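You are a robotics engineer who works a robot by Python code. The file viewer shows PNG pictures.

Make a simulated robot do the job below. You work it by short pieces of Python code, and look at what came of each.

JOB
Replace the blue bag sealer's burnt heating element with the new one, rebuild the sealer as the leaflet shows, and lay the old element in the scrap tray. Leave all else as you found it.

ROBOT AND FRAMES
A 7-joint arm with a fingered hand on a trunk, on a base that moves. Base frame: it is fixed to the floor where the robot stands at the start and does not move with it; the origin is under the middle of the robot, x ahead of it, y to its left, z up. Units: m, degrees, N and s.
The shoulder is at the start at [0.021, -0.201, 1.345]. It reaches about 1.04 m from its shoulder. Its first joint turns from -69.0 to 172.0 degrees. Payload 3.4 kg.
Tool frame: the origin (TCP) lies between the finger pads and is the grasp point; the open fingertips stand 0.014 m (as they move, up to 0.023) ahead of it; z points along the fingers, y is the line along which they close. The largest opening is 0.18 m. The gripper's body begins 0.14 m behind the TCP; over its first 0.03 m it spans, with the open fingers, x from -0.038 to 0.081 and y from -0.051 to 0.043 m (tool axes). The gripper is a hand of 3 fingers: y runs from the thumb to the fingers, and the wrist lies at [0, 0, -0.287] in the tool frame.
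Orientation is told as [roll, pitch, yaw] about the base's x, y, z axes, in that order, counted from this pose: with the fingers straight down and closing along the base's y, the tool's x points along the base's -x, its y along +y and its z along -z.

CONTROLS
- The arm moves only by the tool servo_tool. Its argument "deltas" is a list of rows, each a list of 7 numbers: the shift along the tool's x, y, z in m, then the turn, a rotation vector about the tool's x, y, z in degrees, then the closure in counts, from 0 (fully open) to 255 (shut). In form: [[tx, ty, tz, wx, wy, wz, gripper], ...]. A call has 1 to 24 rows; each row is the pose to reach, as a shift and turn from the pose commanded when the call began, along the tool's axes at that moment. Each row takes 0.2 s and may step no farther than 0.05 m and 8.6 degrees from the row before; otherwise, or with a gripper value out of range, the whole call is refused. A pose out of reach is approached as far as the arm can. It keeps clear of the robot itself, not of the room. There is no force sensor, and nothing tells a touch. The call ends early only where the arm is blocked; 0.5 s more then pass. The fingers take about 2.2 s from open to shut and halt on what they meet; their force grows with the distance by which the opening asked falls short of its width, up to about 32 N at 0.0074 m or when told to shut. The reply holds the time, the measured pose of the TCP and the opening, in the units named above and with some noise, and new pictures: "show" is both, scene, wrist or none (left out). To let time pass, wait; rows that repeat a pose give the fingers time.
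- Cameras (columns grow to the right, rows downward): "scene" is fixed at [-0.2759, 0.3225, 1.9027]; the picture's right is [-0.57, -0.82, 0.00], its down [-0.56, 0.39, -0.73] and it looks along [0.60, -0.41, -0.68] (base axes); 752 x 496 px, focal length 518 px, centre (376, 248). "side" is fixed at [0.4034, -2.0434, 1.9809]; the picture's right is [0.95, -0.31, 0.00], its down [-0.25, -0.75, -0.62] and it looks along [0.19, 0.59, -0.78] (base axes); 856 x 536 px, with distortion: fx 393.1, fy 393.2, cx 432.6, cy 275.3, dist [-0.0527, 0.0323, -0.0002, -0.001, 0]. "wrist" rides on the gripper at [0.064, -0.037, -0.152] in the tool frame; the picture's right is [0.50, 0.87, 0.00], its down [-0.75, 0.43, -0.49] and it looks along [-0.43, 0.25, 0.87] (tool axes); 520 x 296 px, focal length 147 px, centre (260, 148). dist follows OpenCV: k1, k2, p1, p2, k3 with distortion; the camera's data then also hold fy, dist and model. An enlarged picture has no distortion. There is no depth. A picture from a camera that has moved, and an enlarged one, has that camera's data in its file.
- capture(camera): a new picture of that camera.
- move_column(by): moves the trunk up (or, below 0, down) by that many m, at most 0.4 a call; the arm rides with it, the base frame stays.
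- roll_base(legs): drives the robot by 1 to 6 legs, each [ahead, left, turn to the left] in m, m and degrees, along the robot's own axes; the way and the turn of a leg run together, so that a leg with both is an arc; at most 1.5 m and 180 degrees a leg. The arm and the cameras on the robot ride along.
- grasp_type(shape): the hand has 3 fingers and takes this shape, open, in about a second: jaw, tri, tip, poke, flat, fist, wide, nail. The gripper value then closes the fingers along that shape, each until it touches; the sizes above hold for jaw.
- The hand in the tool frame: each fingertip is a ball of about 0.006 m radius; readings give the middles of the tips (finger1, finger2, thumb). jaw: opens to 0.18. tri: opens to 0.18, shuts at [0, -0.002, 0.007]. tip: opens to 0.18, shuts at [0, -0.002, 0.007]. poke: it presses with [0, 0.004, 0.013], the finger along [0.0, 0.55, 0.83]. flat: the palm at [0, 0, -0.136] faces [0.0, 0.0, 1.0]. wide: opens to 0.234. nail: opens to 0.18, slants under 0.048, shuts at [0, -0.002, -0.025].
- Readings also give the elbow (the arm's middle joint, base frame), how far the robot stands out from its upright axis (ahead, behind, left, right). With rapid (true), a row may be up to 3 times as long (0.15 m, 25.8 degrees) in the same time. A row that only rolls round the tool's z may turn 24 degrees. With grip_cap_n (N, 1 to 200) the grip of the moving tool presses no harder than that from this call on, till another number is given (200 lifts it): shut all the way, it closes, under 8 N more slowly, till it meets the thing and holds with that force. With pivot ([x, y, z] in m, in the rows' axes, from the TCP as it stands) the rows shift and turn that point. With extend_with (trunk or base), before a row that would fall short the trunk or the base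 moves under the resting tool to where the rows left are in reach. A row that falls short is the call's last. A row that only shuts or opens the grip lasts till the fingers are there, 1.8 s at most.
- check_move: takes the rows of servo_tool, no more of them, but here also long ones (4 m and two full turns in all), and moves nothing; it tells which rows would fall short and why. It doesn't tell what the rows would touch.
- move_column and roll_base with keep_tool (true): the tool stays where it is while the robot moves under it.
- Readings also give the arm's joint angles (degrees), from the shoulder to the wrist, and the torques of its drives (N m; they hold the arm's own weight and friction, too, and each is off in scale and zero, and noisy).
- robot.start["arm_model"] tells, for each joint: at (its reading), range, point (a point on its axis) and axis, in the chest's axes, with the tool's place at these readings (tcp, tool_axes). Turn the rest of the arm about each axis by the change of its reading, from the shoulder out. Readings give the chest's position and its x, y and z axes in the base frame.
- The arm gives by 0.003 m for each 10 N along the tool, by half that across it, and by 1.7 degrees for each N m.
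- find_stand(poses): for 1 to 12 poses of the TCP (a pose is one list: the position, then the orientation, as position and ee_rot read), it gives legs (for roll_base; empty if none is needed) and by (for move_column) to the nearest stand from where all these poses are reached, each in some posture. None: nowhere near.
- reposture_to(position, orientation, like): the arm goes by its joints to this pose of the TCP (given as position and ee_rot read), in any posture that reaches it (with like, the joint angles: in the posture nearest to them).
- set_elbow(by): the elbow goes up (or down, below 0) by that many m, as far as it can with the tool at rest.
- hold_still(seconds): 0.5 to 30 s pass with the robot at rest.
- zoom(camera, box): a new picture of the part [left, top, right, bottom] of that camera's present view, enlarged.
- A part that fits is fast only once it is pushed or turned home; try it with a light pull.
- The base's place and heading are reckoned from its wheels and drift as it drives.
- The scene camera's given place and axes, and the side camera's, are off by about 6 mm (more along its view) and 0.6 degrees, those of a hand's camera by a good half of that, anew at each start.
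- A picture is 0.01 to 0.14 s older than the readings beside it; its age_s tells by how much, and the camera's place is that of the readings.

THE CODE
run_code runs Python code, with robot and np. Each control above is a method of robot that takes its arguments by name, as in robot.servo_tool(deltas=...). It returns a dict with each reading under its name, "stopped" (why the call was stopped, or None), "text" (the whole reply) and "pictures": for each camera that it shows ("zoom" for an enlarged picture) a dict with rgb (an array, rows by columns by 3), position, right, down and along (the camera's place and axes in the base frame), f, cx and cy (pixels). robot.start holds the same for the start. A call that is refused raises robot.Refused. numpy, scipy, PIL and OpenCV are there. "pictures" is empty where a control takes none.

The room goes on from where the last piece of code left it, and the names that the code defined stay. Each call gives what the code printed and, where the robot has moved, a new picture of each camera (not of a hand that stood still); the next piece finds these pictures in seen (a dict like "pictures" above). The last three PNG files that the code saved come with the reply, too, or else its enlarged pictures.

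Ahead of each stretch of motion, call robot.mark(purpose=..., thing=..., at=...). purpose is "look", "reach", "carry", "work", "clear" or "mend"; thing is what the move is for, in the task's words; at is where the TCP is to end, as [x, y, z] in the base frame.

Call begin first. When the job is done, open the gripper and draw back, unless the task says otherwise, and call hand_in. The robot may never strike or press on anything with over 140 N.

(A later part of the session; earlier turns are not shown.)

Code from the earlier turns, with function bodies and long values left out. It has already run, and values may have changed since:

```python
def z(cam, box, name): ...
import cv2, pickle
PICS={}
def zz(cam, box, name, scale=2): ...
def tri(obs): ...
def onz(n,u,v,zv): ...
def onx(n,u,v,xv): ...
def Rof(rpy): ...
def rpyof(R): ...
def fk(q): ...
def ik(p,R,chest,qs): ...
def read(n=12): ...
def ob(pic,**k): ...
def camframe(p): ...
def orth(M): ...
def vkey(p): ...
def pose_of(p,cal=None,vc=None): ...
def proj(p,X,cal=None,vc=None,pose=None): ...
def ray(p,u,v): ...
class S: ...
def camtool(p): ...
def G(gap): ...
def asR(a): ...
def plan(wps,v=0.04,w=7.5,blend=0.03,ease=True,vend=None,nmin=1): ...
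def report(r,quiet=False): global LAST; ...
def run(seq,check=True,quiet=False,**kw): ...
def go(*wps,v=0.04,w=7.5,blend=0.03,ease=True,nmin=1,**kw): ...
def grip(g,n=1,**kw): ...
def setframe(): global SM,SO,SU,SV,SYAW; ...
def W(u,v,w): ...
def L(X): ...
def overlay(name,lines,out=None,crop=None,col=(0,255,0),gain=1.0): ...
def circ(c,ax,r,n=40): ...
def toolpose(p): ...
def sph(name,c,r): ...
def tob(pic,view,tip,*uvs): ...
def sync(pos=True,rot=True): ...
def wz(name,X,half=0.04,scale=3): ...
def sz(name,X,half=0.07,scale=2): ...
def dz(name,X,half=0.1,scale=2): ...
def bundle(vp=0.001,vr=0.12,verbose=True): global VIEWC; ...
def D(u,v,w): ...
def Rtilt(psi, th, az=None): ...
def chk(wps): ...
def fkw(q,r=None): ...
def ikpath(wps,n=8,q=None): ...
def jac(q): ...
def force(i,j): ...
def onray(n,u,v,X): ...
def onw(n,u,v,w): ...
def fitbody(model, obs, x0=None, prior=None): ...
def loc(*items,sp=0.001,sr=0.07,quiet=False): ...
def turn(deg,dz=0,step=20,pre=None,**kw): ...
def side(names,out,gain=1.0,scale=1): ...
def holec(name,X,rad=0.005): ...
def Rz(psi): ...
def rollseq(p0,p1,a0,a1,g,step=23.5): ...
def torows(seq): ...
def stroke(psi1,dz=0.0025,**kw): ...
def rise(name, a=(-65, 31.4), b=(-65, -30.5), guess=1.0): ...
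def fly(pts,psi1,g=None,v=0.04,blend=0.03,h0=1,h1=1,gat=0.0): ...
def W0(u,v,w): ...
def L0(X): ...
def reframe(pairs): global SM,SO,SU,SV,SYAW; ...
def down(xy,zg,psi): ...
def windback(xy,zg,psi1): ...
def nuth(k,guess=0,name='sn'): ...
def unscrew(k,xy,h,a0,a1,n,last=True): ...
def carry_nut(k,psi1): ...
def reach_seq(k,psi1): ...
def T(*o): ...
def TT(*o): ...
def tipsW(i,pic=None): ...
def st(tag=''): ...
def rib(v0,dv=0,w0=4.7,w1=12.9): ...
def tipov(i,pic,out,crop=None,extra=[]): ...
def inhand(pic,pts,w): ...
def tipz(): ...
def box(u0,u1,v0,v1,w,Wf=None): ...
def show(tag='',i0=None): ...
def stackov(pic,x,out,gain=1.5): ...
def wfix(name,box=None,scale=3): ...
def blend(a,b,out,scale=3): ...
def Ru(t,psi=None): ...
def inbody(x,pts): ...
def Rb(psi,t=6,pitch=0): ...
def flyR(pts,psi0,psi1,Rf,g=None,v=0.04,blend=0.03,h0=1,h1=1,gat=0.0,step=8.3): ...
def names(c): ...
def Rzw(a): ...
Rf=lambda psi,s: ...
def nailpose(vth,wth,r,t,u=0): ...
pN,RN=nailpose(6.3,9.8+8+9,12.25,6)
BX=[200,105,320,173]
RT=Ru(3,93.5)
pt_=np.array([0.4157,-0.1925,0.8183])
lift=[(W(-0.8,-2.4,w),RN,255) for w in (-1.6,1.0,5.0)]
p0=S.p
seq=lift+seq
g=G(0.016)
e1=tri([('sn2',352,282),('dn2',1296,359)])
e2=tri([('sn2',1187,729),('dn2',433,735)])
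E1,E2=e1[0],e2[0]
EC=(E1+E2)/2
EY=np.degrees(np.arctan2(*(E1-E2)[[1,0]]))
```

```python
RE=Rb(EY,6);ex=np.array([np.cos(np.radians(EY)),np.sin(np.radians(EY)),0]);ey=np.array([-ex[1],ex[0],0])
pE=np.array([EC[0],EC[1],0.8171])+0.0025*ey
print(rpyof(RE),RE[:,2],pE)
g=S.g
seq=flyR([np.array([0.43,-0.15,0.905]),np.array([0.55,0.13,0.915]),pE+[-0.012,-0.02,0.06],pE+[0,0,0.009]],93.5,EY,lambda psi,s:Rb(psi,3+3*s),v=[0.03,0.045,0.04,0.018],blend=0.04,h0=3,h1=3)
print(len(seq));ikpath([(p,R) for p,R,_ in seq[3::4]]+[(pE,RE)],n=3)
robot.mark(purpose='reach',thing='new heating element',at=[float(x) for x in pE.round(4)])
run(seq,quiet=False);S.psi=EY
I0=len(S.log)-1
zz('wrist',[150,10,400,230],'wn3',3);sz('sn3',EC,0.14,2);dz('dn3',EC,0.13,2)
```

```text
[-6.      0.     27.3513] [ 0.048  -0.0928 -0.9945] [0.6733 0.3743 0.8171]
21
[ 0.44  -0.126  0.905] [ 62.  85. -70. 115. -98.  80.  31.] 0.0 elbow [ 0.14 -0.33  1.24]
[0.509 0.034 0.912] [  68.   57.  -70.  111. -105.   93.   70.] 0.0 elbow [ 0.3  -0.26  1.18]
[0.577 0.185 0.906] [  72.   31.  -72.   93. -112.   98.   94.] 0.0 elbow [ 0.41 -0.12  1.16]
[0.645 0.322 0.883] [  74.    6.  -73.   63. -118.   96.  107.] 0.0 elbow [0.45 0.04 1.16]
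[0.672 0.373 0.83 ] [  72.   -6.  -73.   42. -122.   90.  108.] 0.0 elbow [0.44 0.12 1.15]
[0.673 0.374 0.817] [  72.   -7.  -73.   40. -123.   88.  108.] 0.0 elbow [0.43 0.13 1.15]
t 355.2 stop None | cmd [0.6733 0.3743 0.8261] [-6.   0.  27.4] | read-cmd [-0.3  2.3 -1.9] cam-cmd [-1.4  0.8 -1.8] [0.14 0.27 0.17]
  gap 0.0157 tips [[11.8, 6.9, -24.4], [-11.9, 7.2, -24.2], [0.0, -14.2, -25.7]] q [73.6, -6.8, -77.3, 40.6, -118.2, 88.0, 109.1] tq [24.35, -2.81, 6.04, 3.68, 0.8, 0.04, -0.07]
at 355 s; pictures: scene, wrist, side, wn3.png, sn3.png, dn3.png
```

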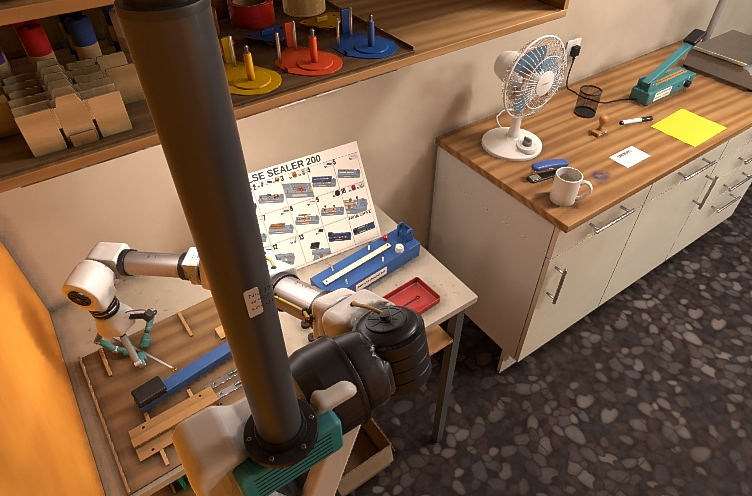

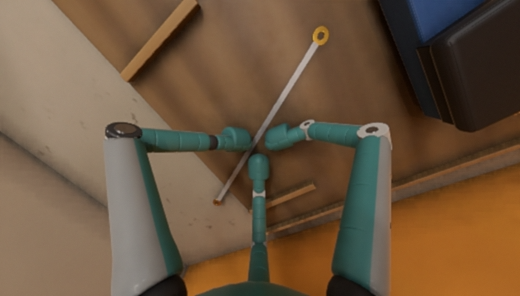

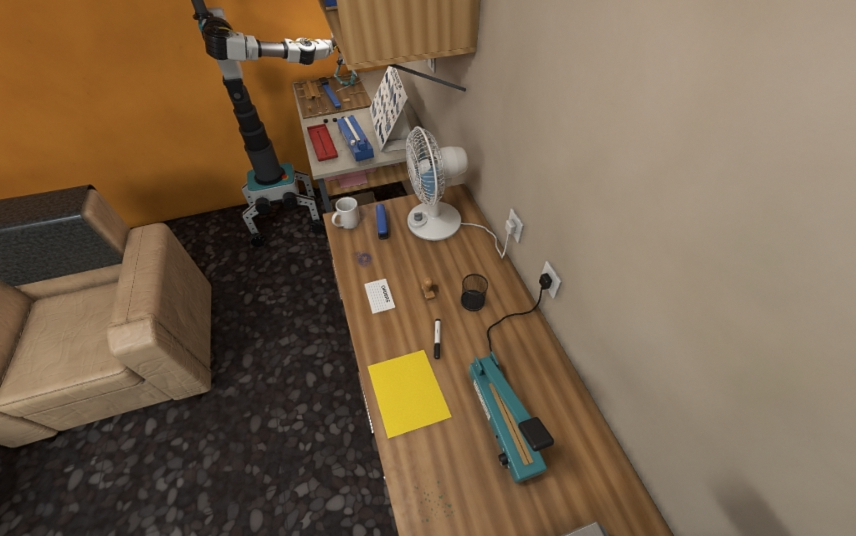

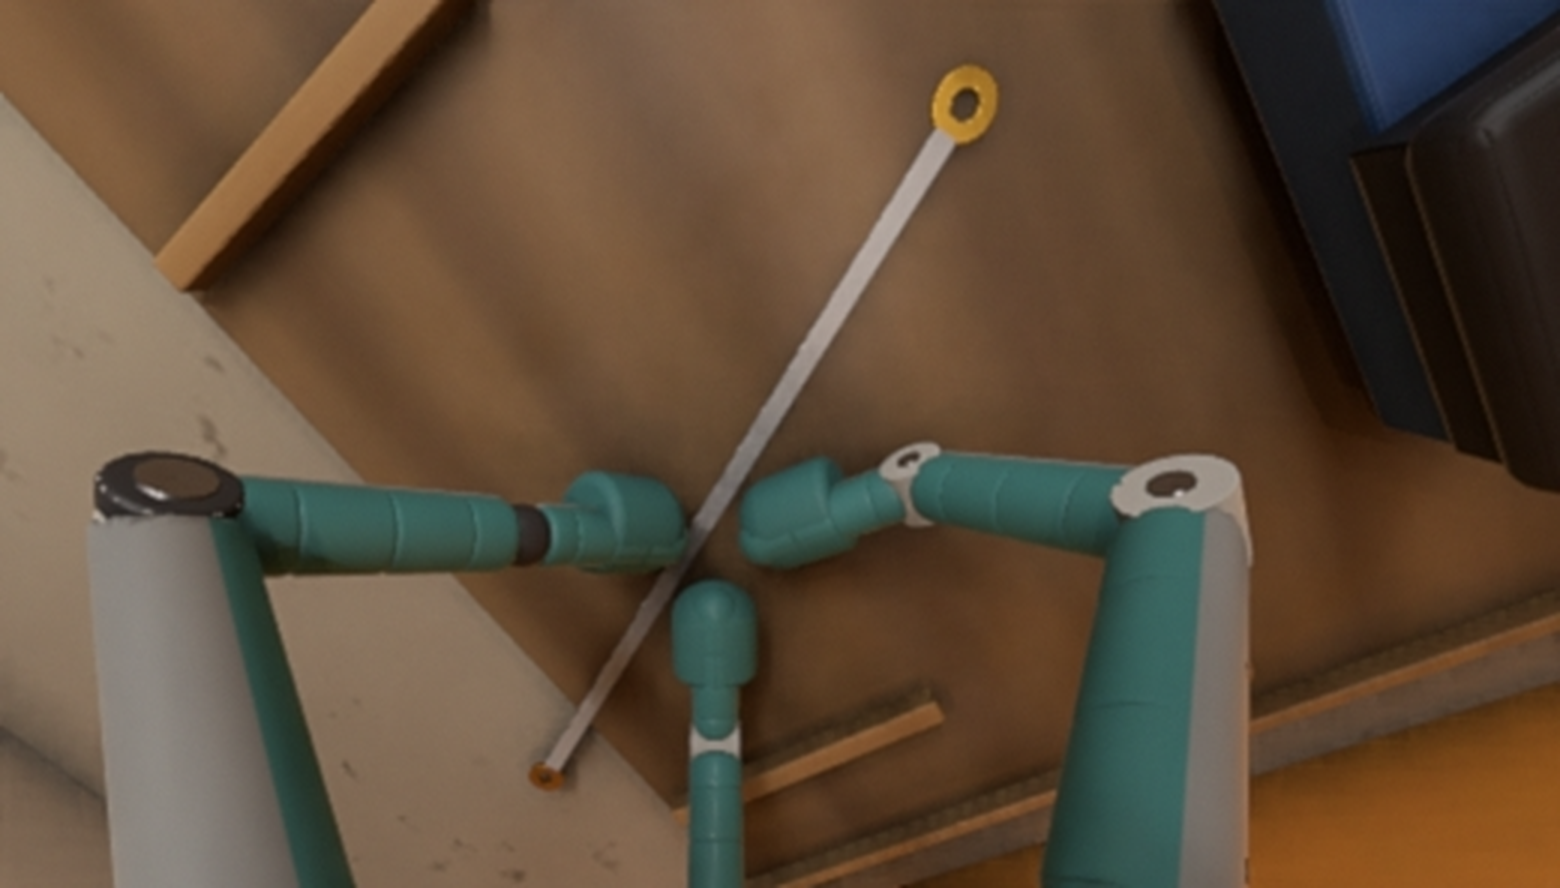

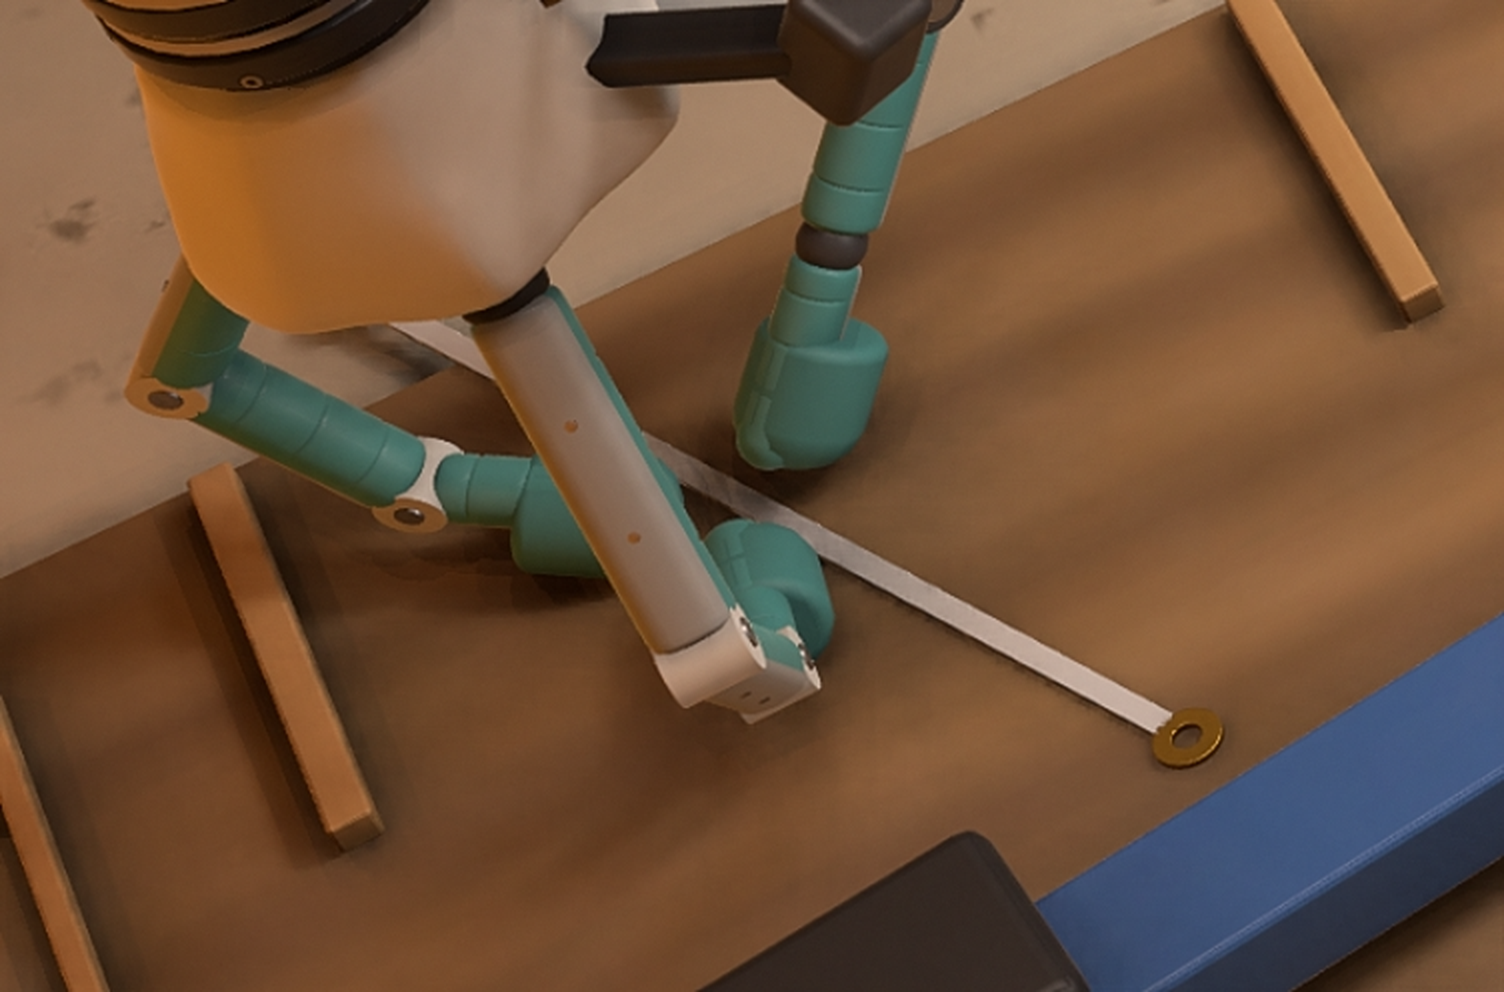

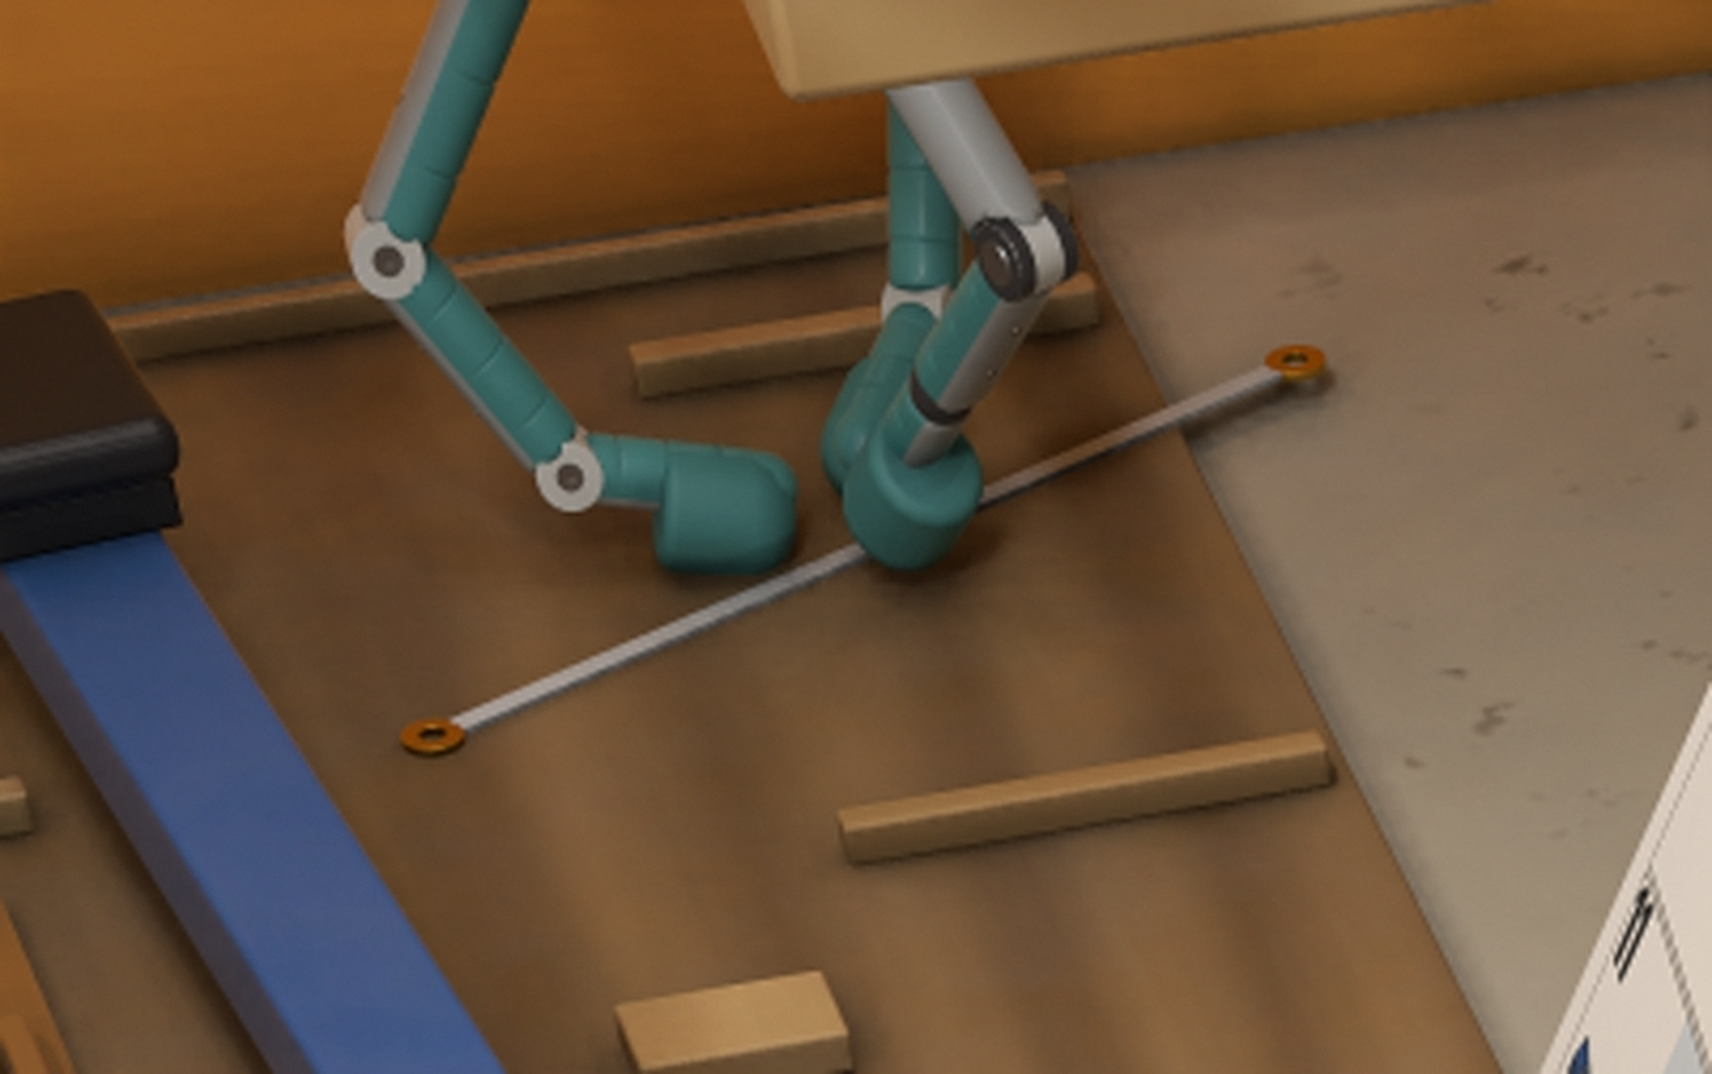

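```python
from scipy.optimize import brentq
def eyes(pic,a,b,Ln=0.216):
    z=brentq(lambda z:np.linalg.norm(onz(pic,*a,z)-onz(pic,*b,z))-Ln,0.78,0.93)
    return onz(pic,*a,z),onz(pic,*b,z)
A,B=eyes('wn3',(965,104),(547,775));tp,tR=toolpose(PICS['wn3'])
c=(A+B)/2;print(A,B,c,'yaw',np.degrees(np.arctan2(*(B-A)[[1,0]])),'tool yaw',rpyof(tR))
d=(tp-c)*1000;print('TCP-centre along',d@ex,'across(finger side +)',d@ey,'z',d[2]);print('cam-cmd',(tp-S.p)*1000)
print(tri([('wn3',965,104),('sn3',1187,736),('dn3',433,735)]),tri([('wn3',547,775),('dn3',1296,359),('sn2',352,282)]))
for p in ('sn3','dn3'):
    tw=tipsW(-1,'wn3');overlay(p,[sph(p,t,0.006) for t in tw]+tw,p+'_o',gain=1.5,crop=(450,250,1150,750))
```

```text
[0.5788 0.3229 0.8361] [0.7705 0.4224 0.8361] [0.6747 0.3726 0.8361] yaw 27.450777672791656 tool yaw [-5.7513  0.1732 27.5249]
TCP-centre along -1.278701241814977 across(finger side +) 3.4325137979447495 z -11.809334432719144
cam-cmd [-1.3643  0.7907 -1.8354]
(array([0.5789, 0.3228, 0.8371]), [0.0002642571448652834, 0.0002800445847071743, 0.0004412231795449034]) (array([0.7701, 0.4218, 0.8373]), [0.0005511138480990405, 0.00031699912958464753, 0.0002762460769383766])
at 355 s; pictures: sn3_o.png, dn3_o.png
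```

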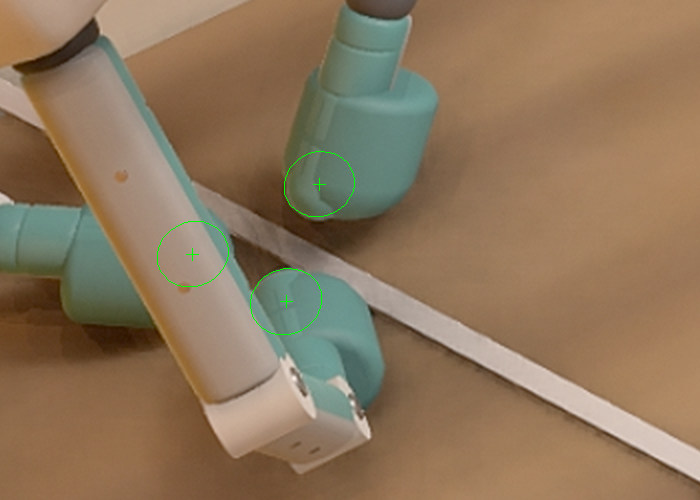

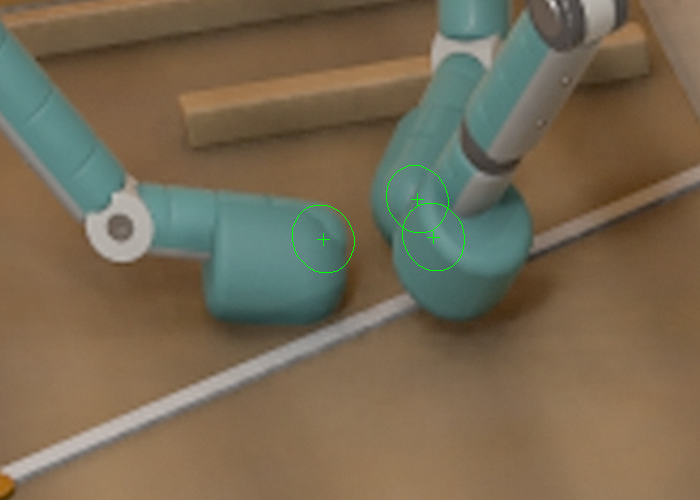

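```python
pG=np.array([S.p[0],S.p[1],0.8160])+0.0013*ex-0.0009*ey
g=S.g
zz('wrist',BX,'wg0',3)
run([(pG+[0,0,z],RE,g) for z in (0.007,0.0042,0.002,0.0)],quiet=False)
print('F',force(I0,-1)[0])
zz('wrist',[150,10,400,230],'wn4',3);sz('sn4',EC,0.14,2);dz('dn4',EC,0.13,2)
def flow(a,b,x,y,h=40,scale=2):
    A=PICS[a]['rgb'].mean(2).astype('float32');B=PICS[b]['rgb'].mean(2).astype('float32')
    x=int(x/scale);y=int(y/scale);h=int(h/scale);m=40
    x0=max(x-h-m,0);y0=max(y-h-m,0)
    r=cv2.matchTemplate(B[y0:y+h+m,x0:x+h+m],A[y-h:y+h,x-h:x+h],cv2.TM_CCOEFF_NORMED)
    j,i=np.unravel_index(r.argmax(),r.shape)
    sx=(r[j,i-1]-r[j,i+1])/(2*(r[j,i-1]-2*r[j,i]+r[j,i+1]));sy=(r[j-1,i]-r[j+1,i])/(2*(r[j-1,i]-2*r[j,i]+r[j+1,i]))
    return np.array([x0+i+sx-(x-h),y0+j+sy-(y-h)])*scale,r.max()
fl,q=flow('dn3','dn4',388,260,30);print(fl,q,'per mm down',proj('dn3',EC+[-0.08,0,0.069])-proj('dn3',EC+[-0.08,0,0.07]))
```

```text
t 356.3 stop None | cmd [0.6749 0.3741 0.816 ] [-6.   0.  27.4] | read-cmd [-2.4  1.4  2.1] cam-cmd [-2.5  1.3  2. ] [0.27 0.22 0.09]
  gap 0.0161 tips [[11.4, 6.9, -25.5], [-12.3, 6.8, -25.2], [0.0, -14.2, -25.7]] q [73.2, -7.2, -77.4, 39.5, -118.4, 87.0, 108.6] tq [20.62, -2.0, 4.62, 2.68, 0.43, -0.11, -0.09]
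F [ 0.1  0.5 -6.6]
[11.5833 38.0547] 0.98529744 per mm down [1.0044 5.3108]
at 356 s; pictures: scene, wrist, side, wn4.png, sn4.png, dn4.png
```

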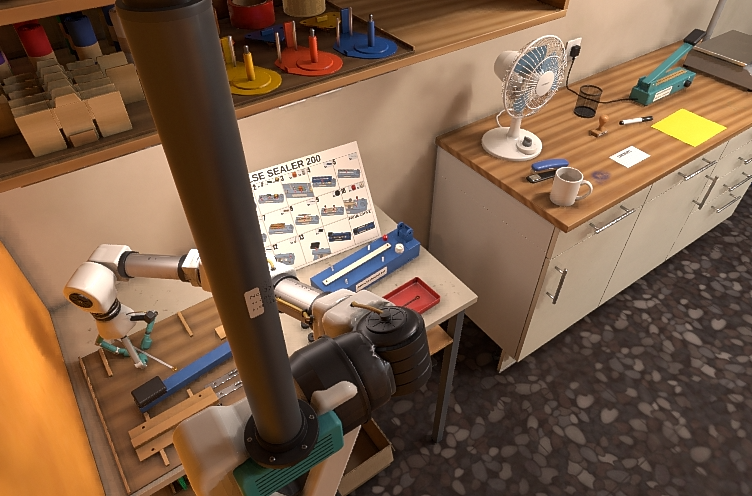

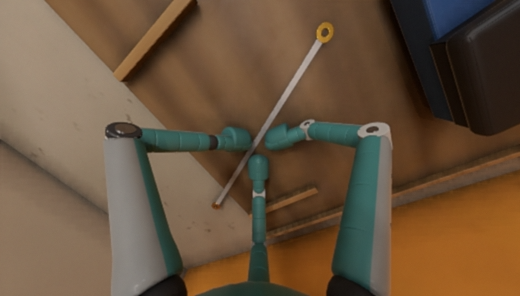

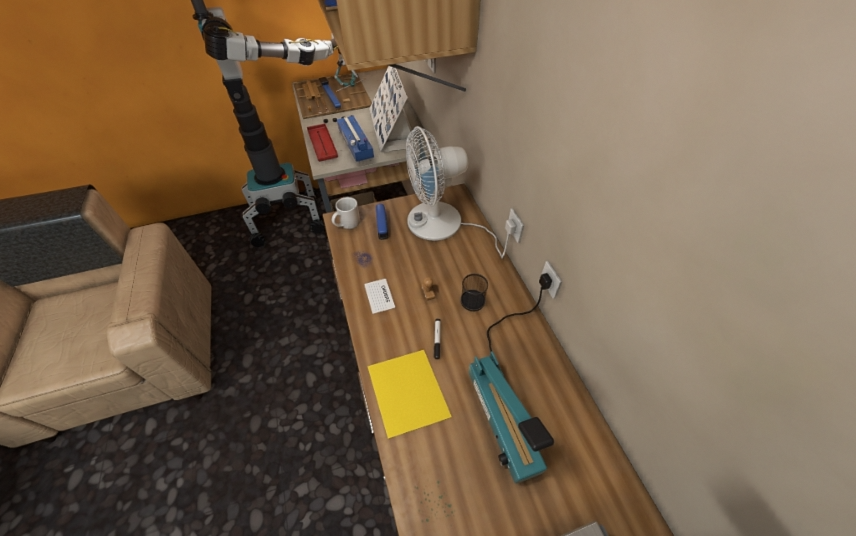

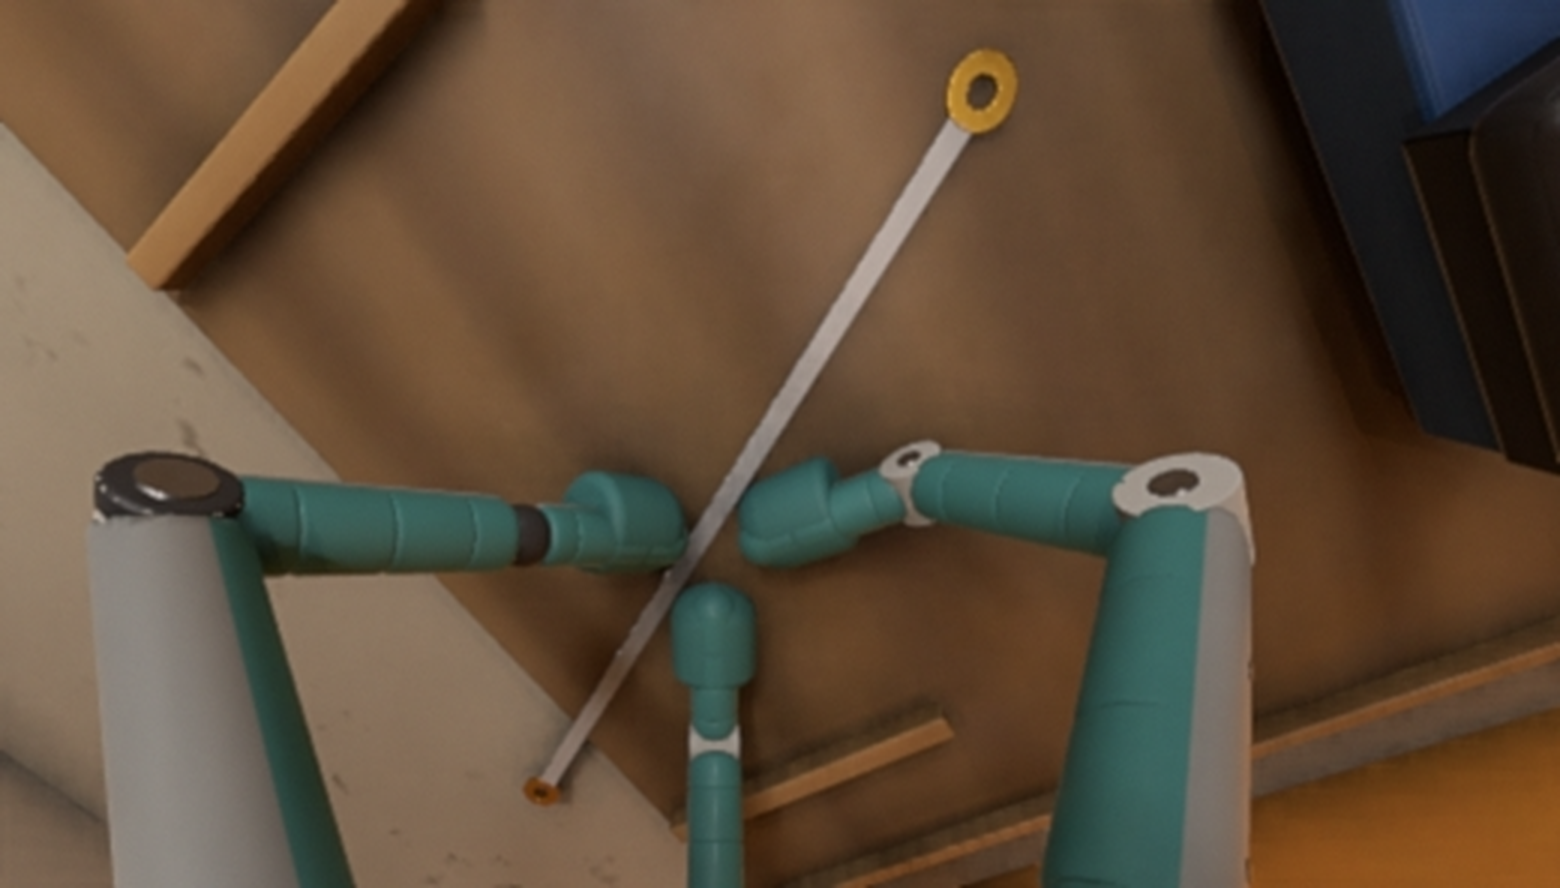

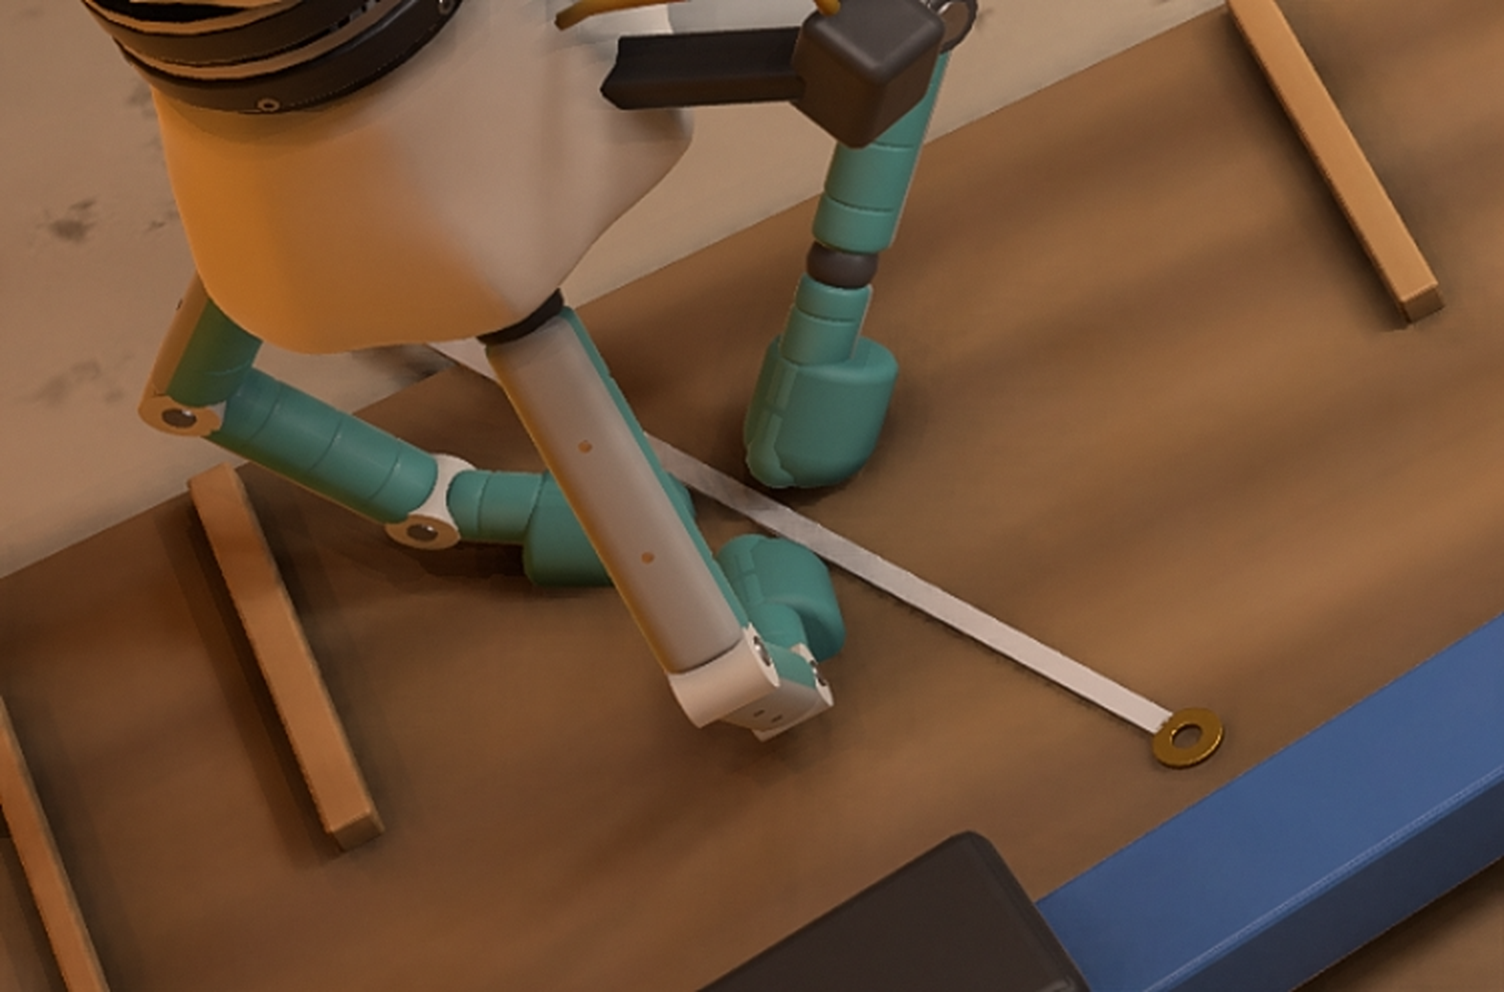

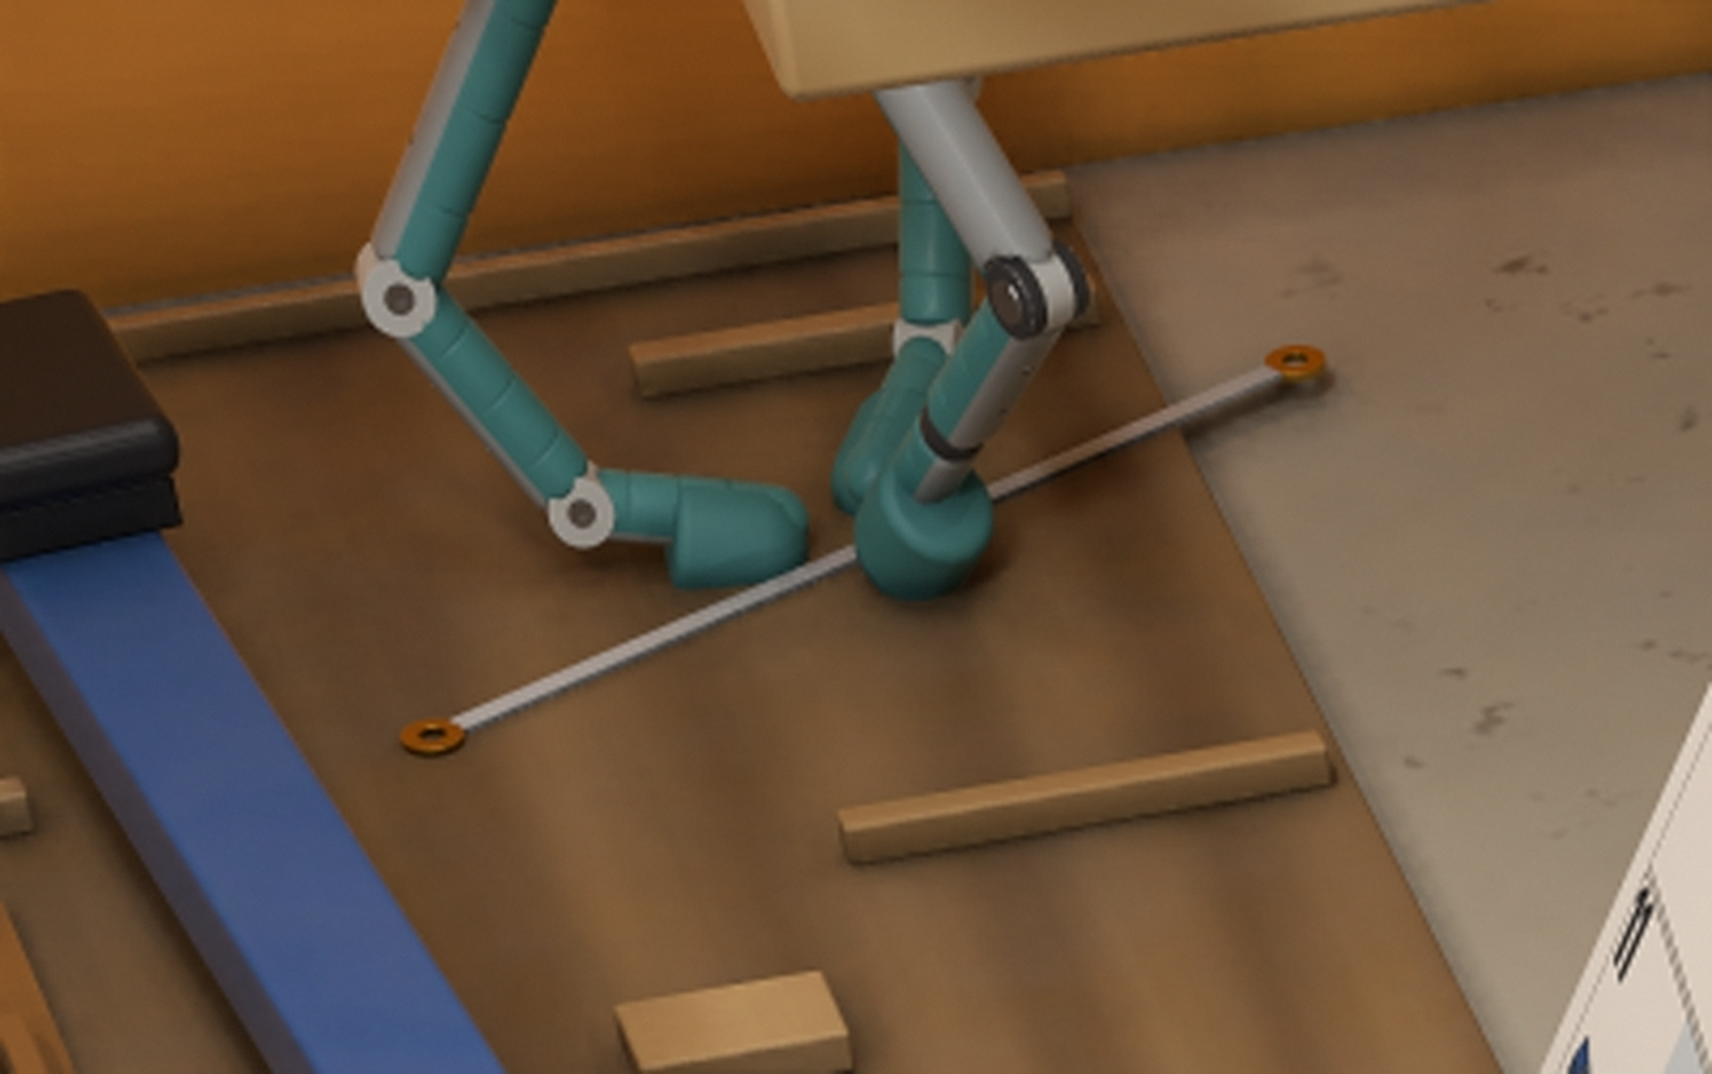

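```python
RE2=Rb(EY,4);a=np.array([0,0.005,-0.019]);pG2=pG+RE@a-RE2@a+[0,0,0.0003]
run([(pG2,RE2,S.g),(pG2,RE2,255),(pG2,RE2,255),(pG2,RE2,255)],quiet=False,grip_cap_n=5)
print('F',force(I0,-1)[0])
zz('wrist',[150,10,400,230],'wn5',3);sz('sn5',EC,0.14,2);dz('dn5',EC,0.13,2)
```

```text
t 357.7 stop None | cmd [0.6746 0.3747 0.8161] [-4.   0.  27.4] | read-cmd [-1.2  3.5  1.2] cam-cmd [-1.6  1.9  2.2] [-0.15 -0.08  0.15]
  gap 0.0022 tips [[5.4, 3.3, -25.1], [-4.8, 4.5, -25.5], [-0.2, -6.3, -25.0]] q [72.9, -6.5, -76.8, 39.9, -117.6, 86.6, 108.0] tq [20.47, -1.54, 4.27, 2.86, 0.49, 0.08, -0.06]
F [ 0.4 -0.2 -6.4]
at 358 s; pictures: scene, wrist, side, wn5.png, sn5.png, dn5.png
```

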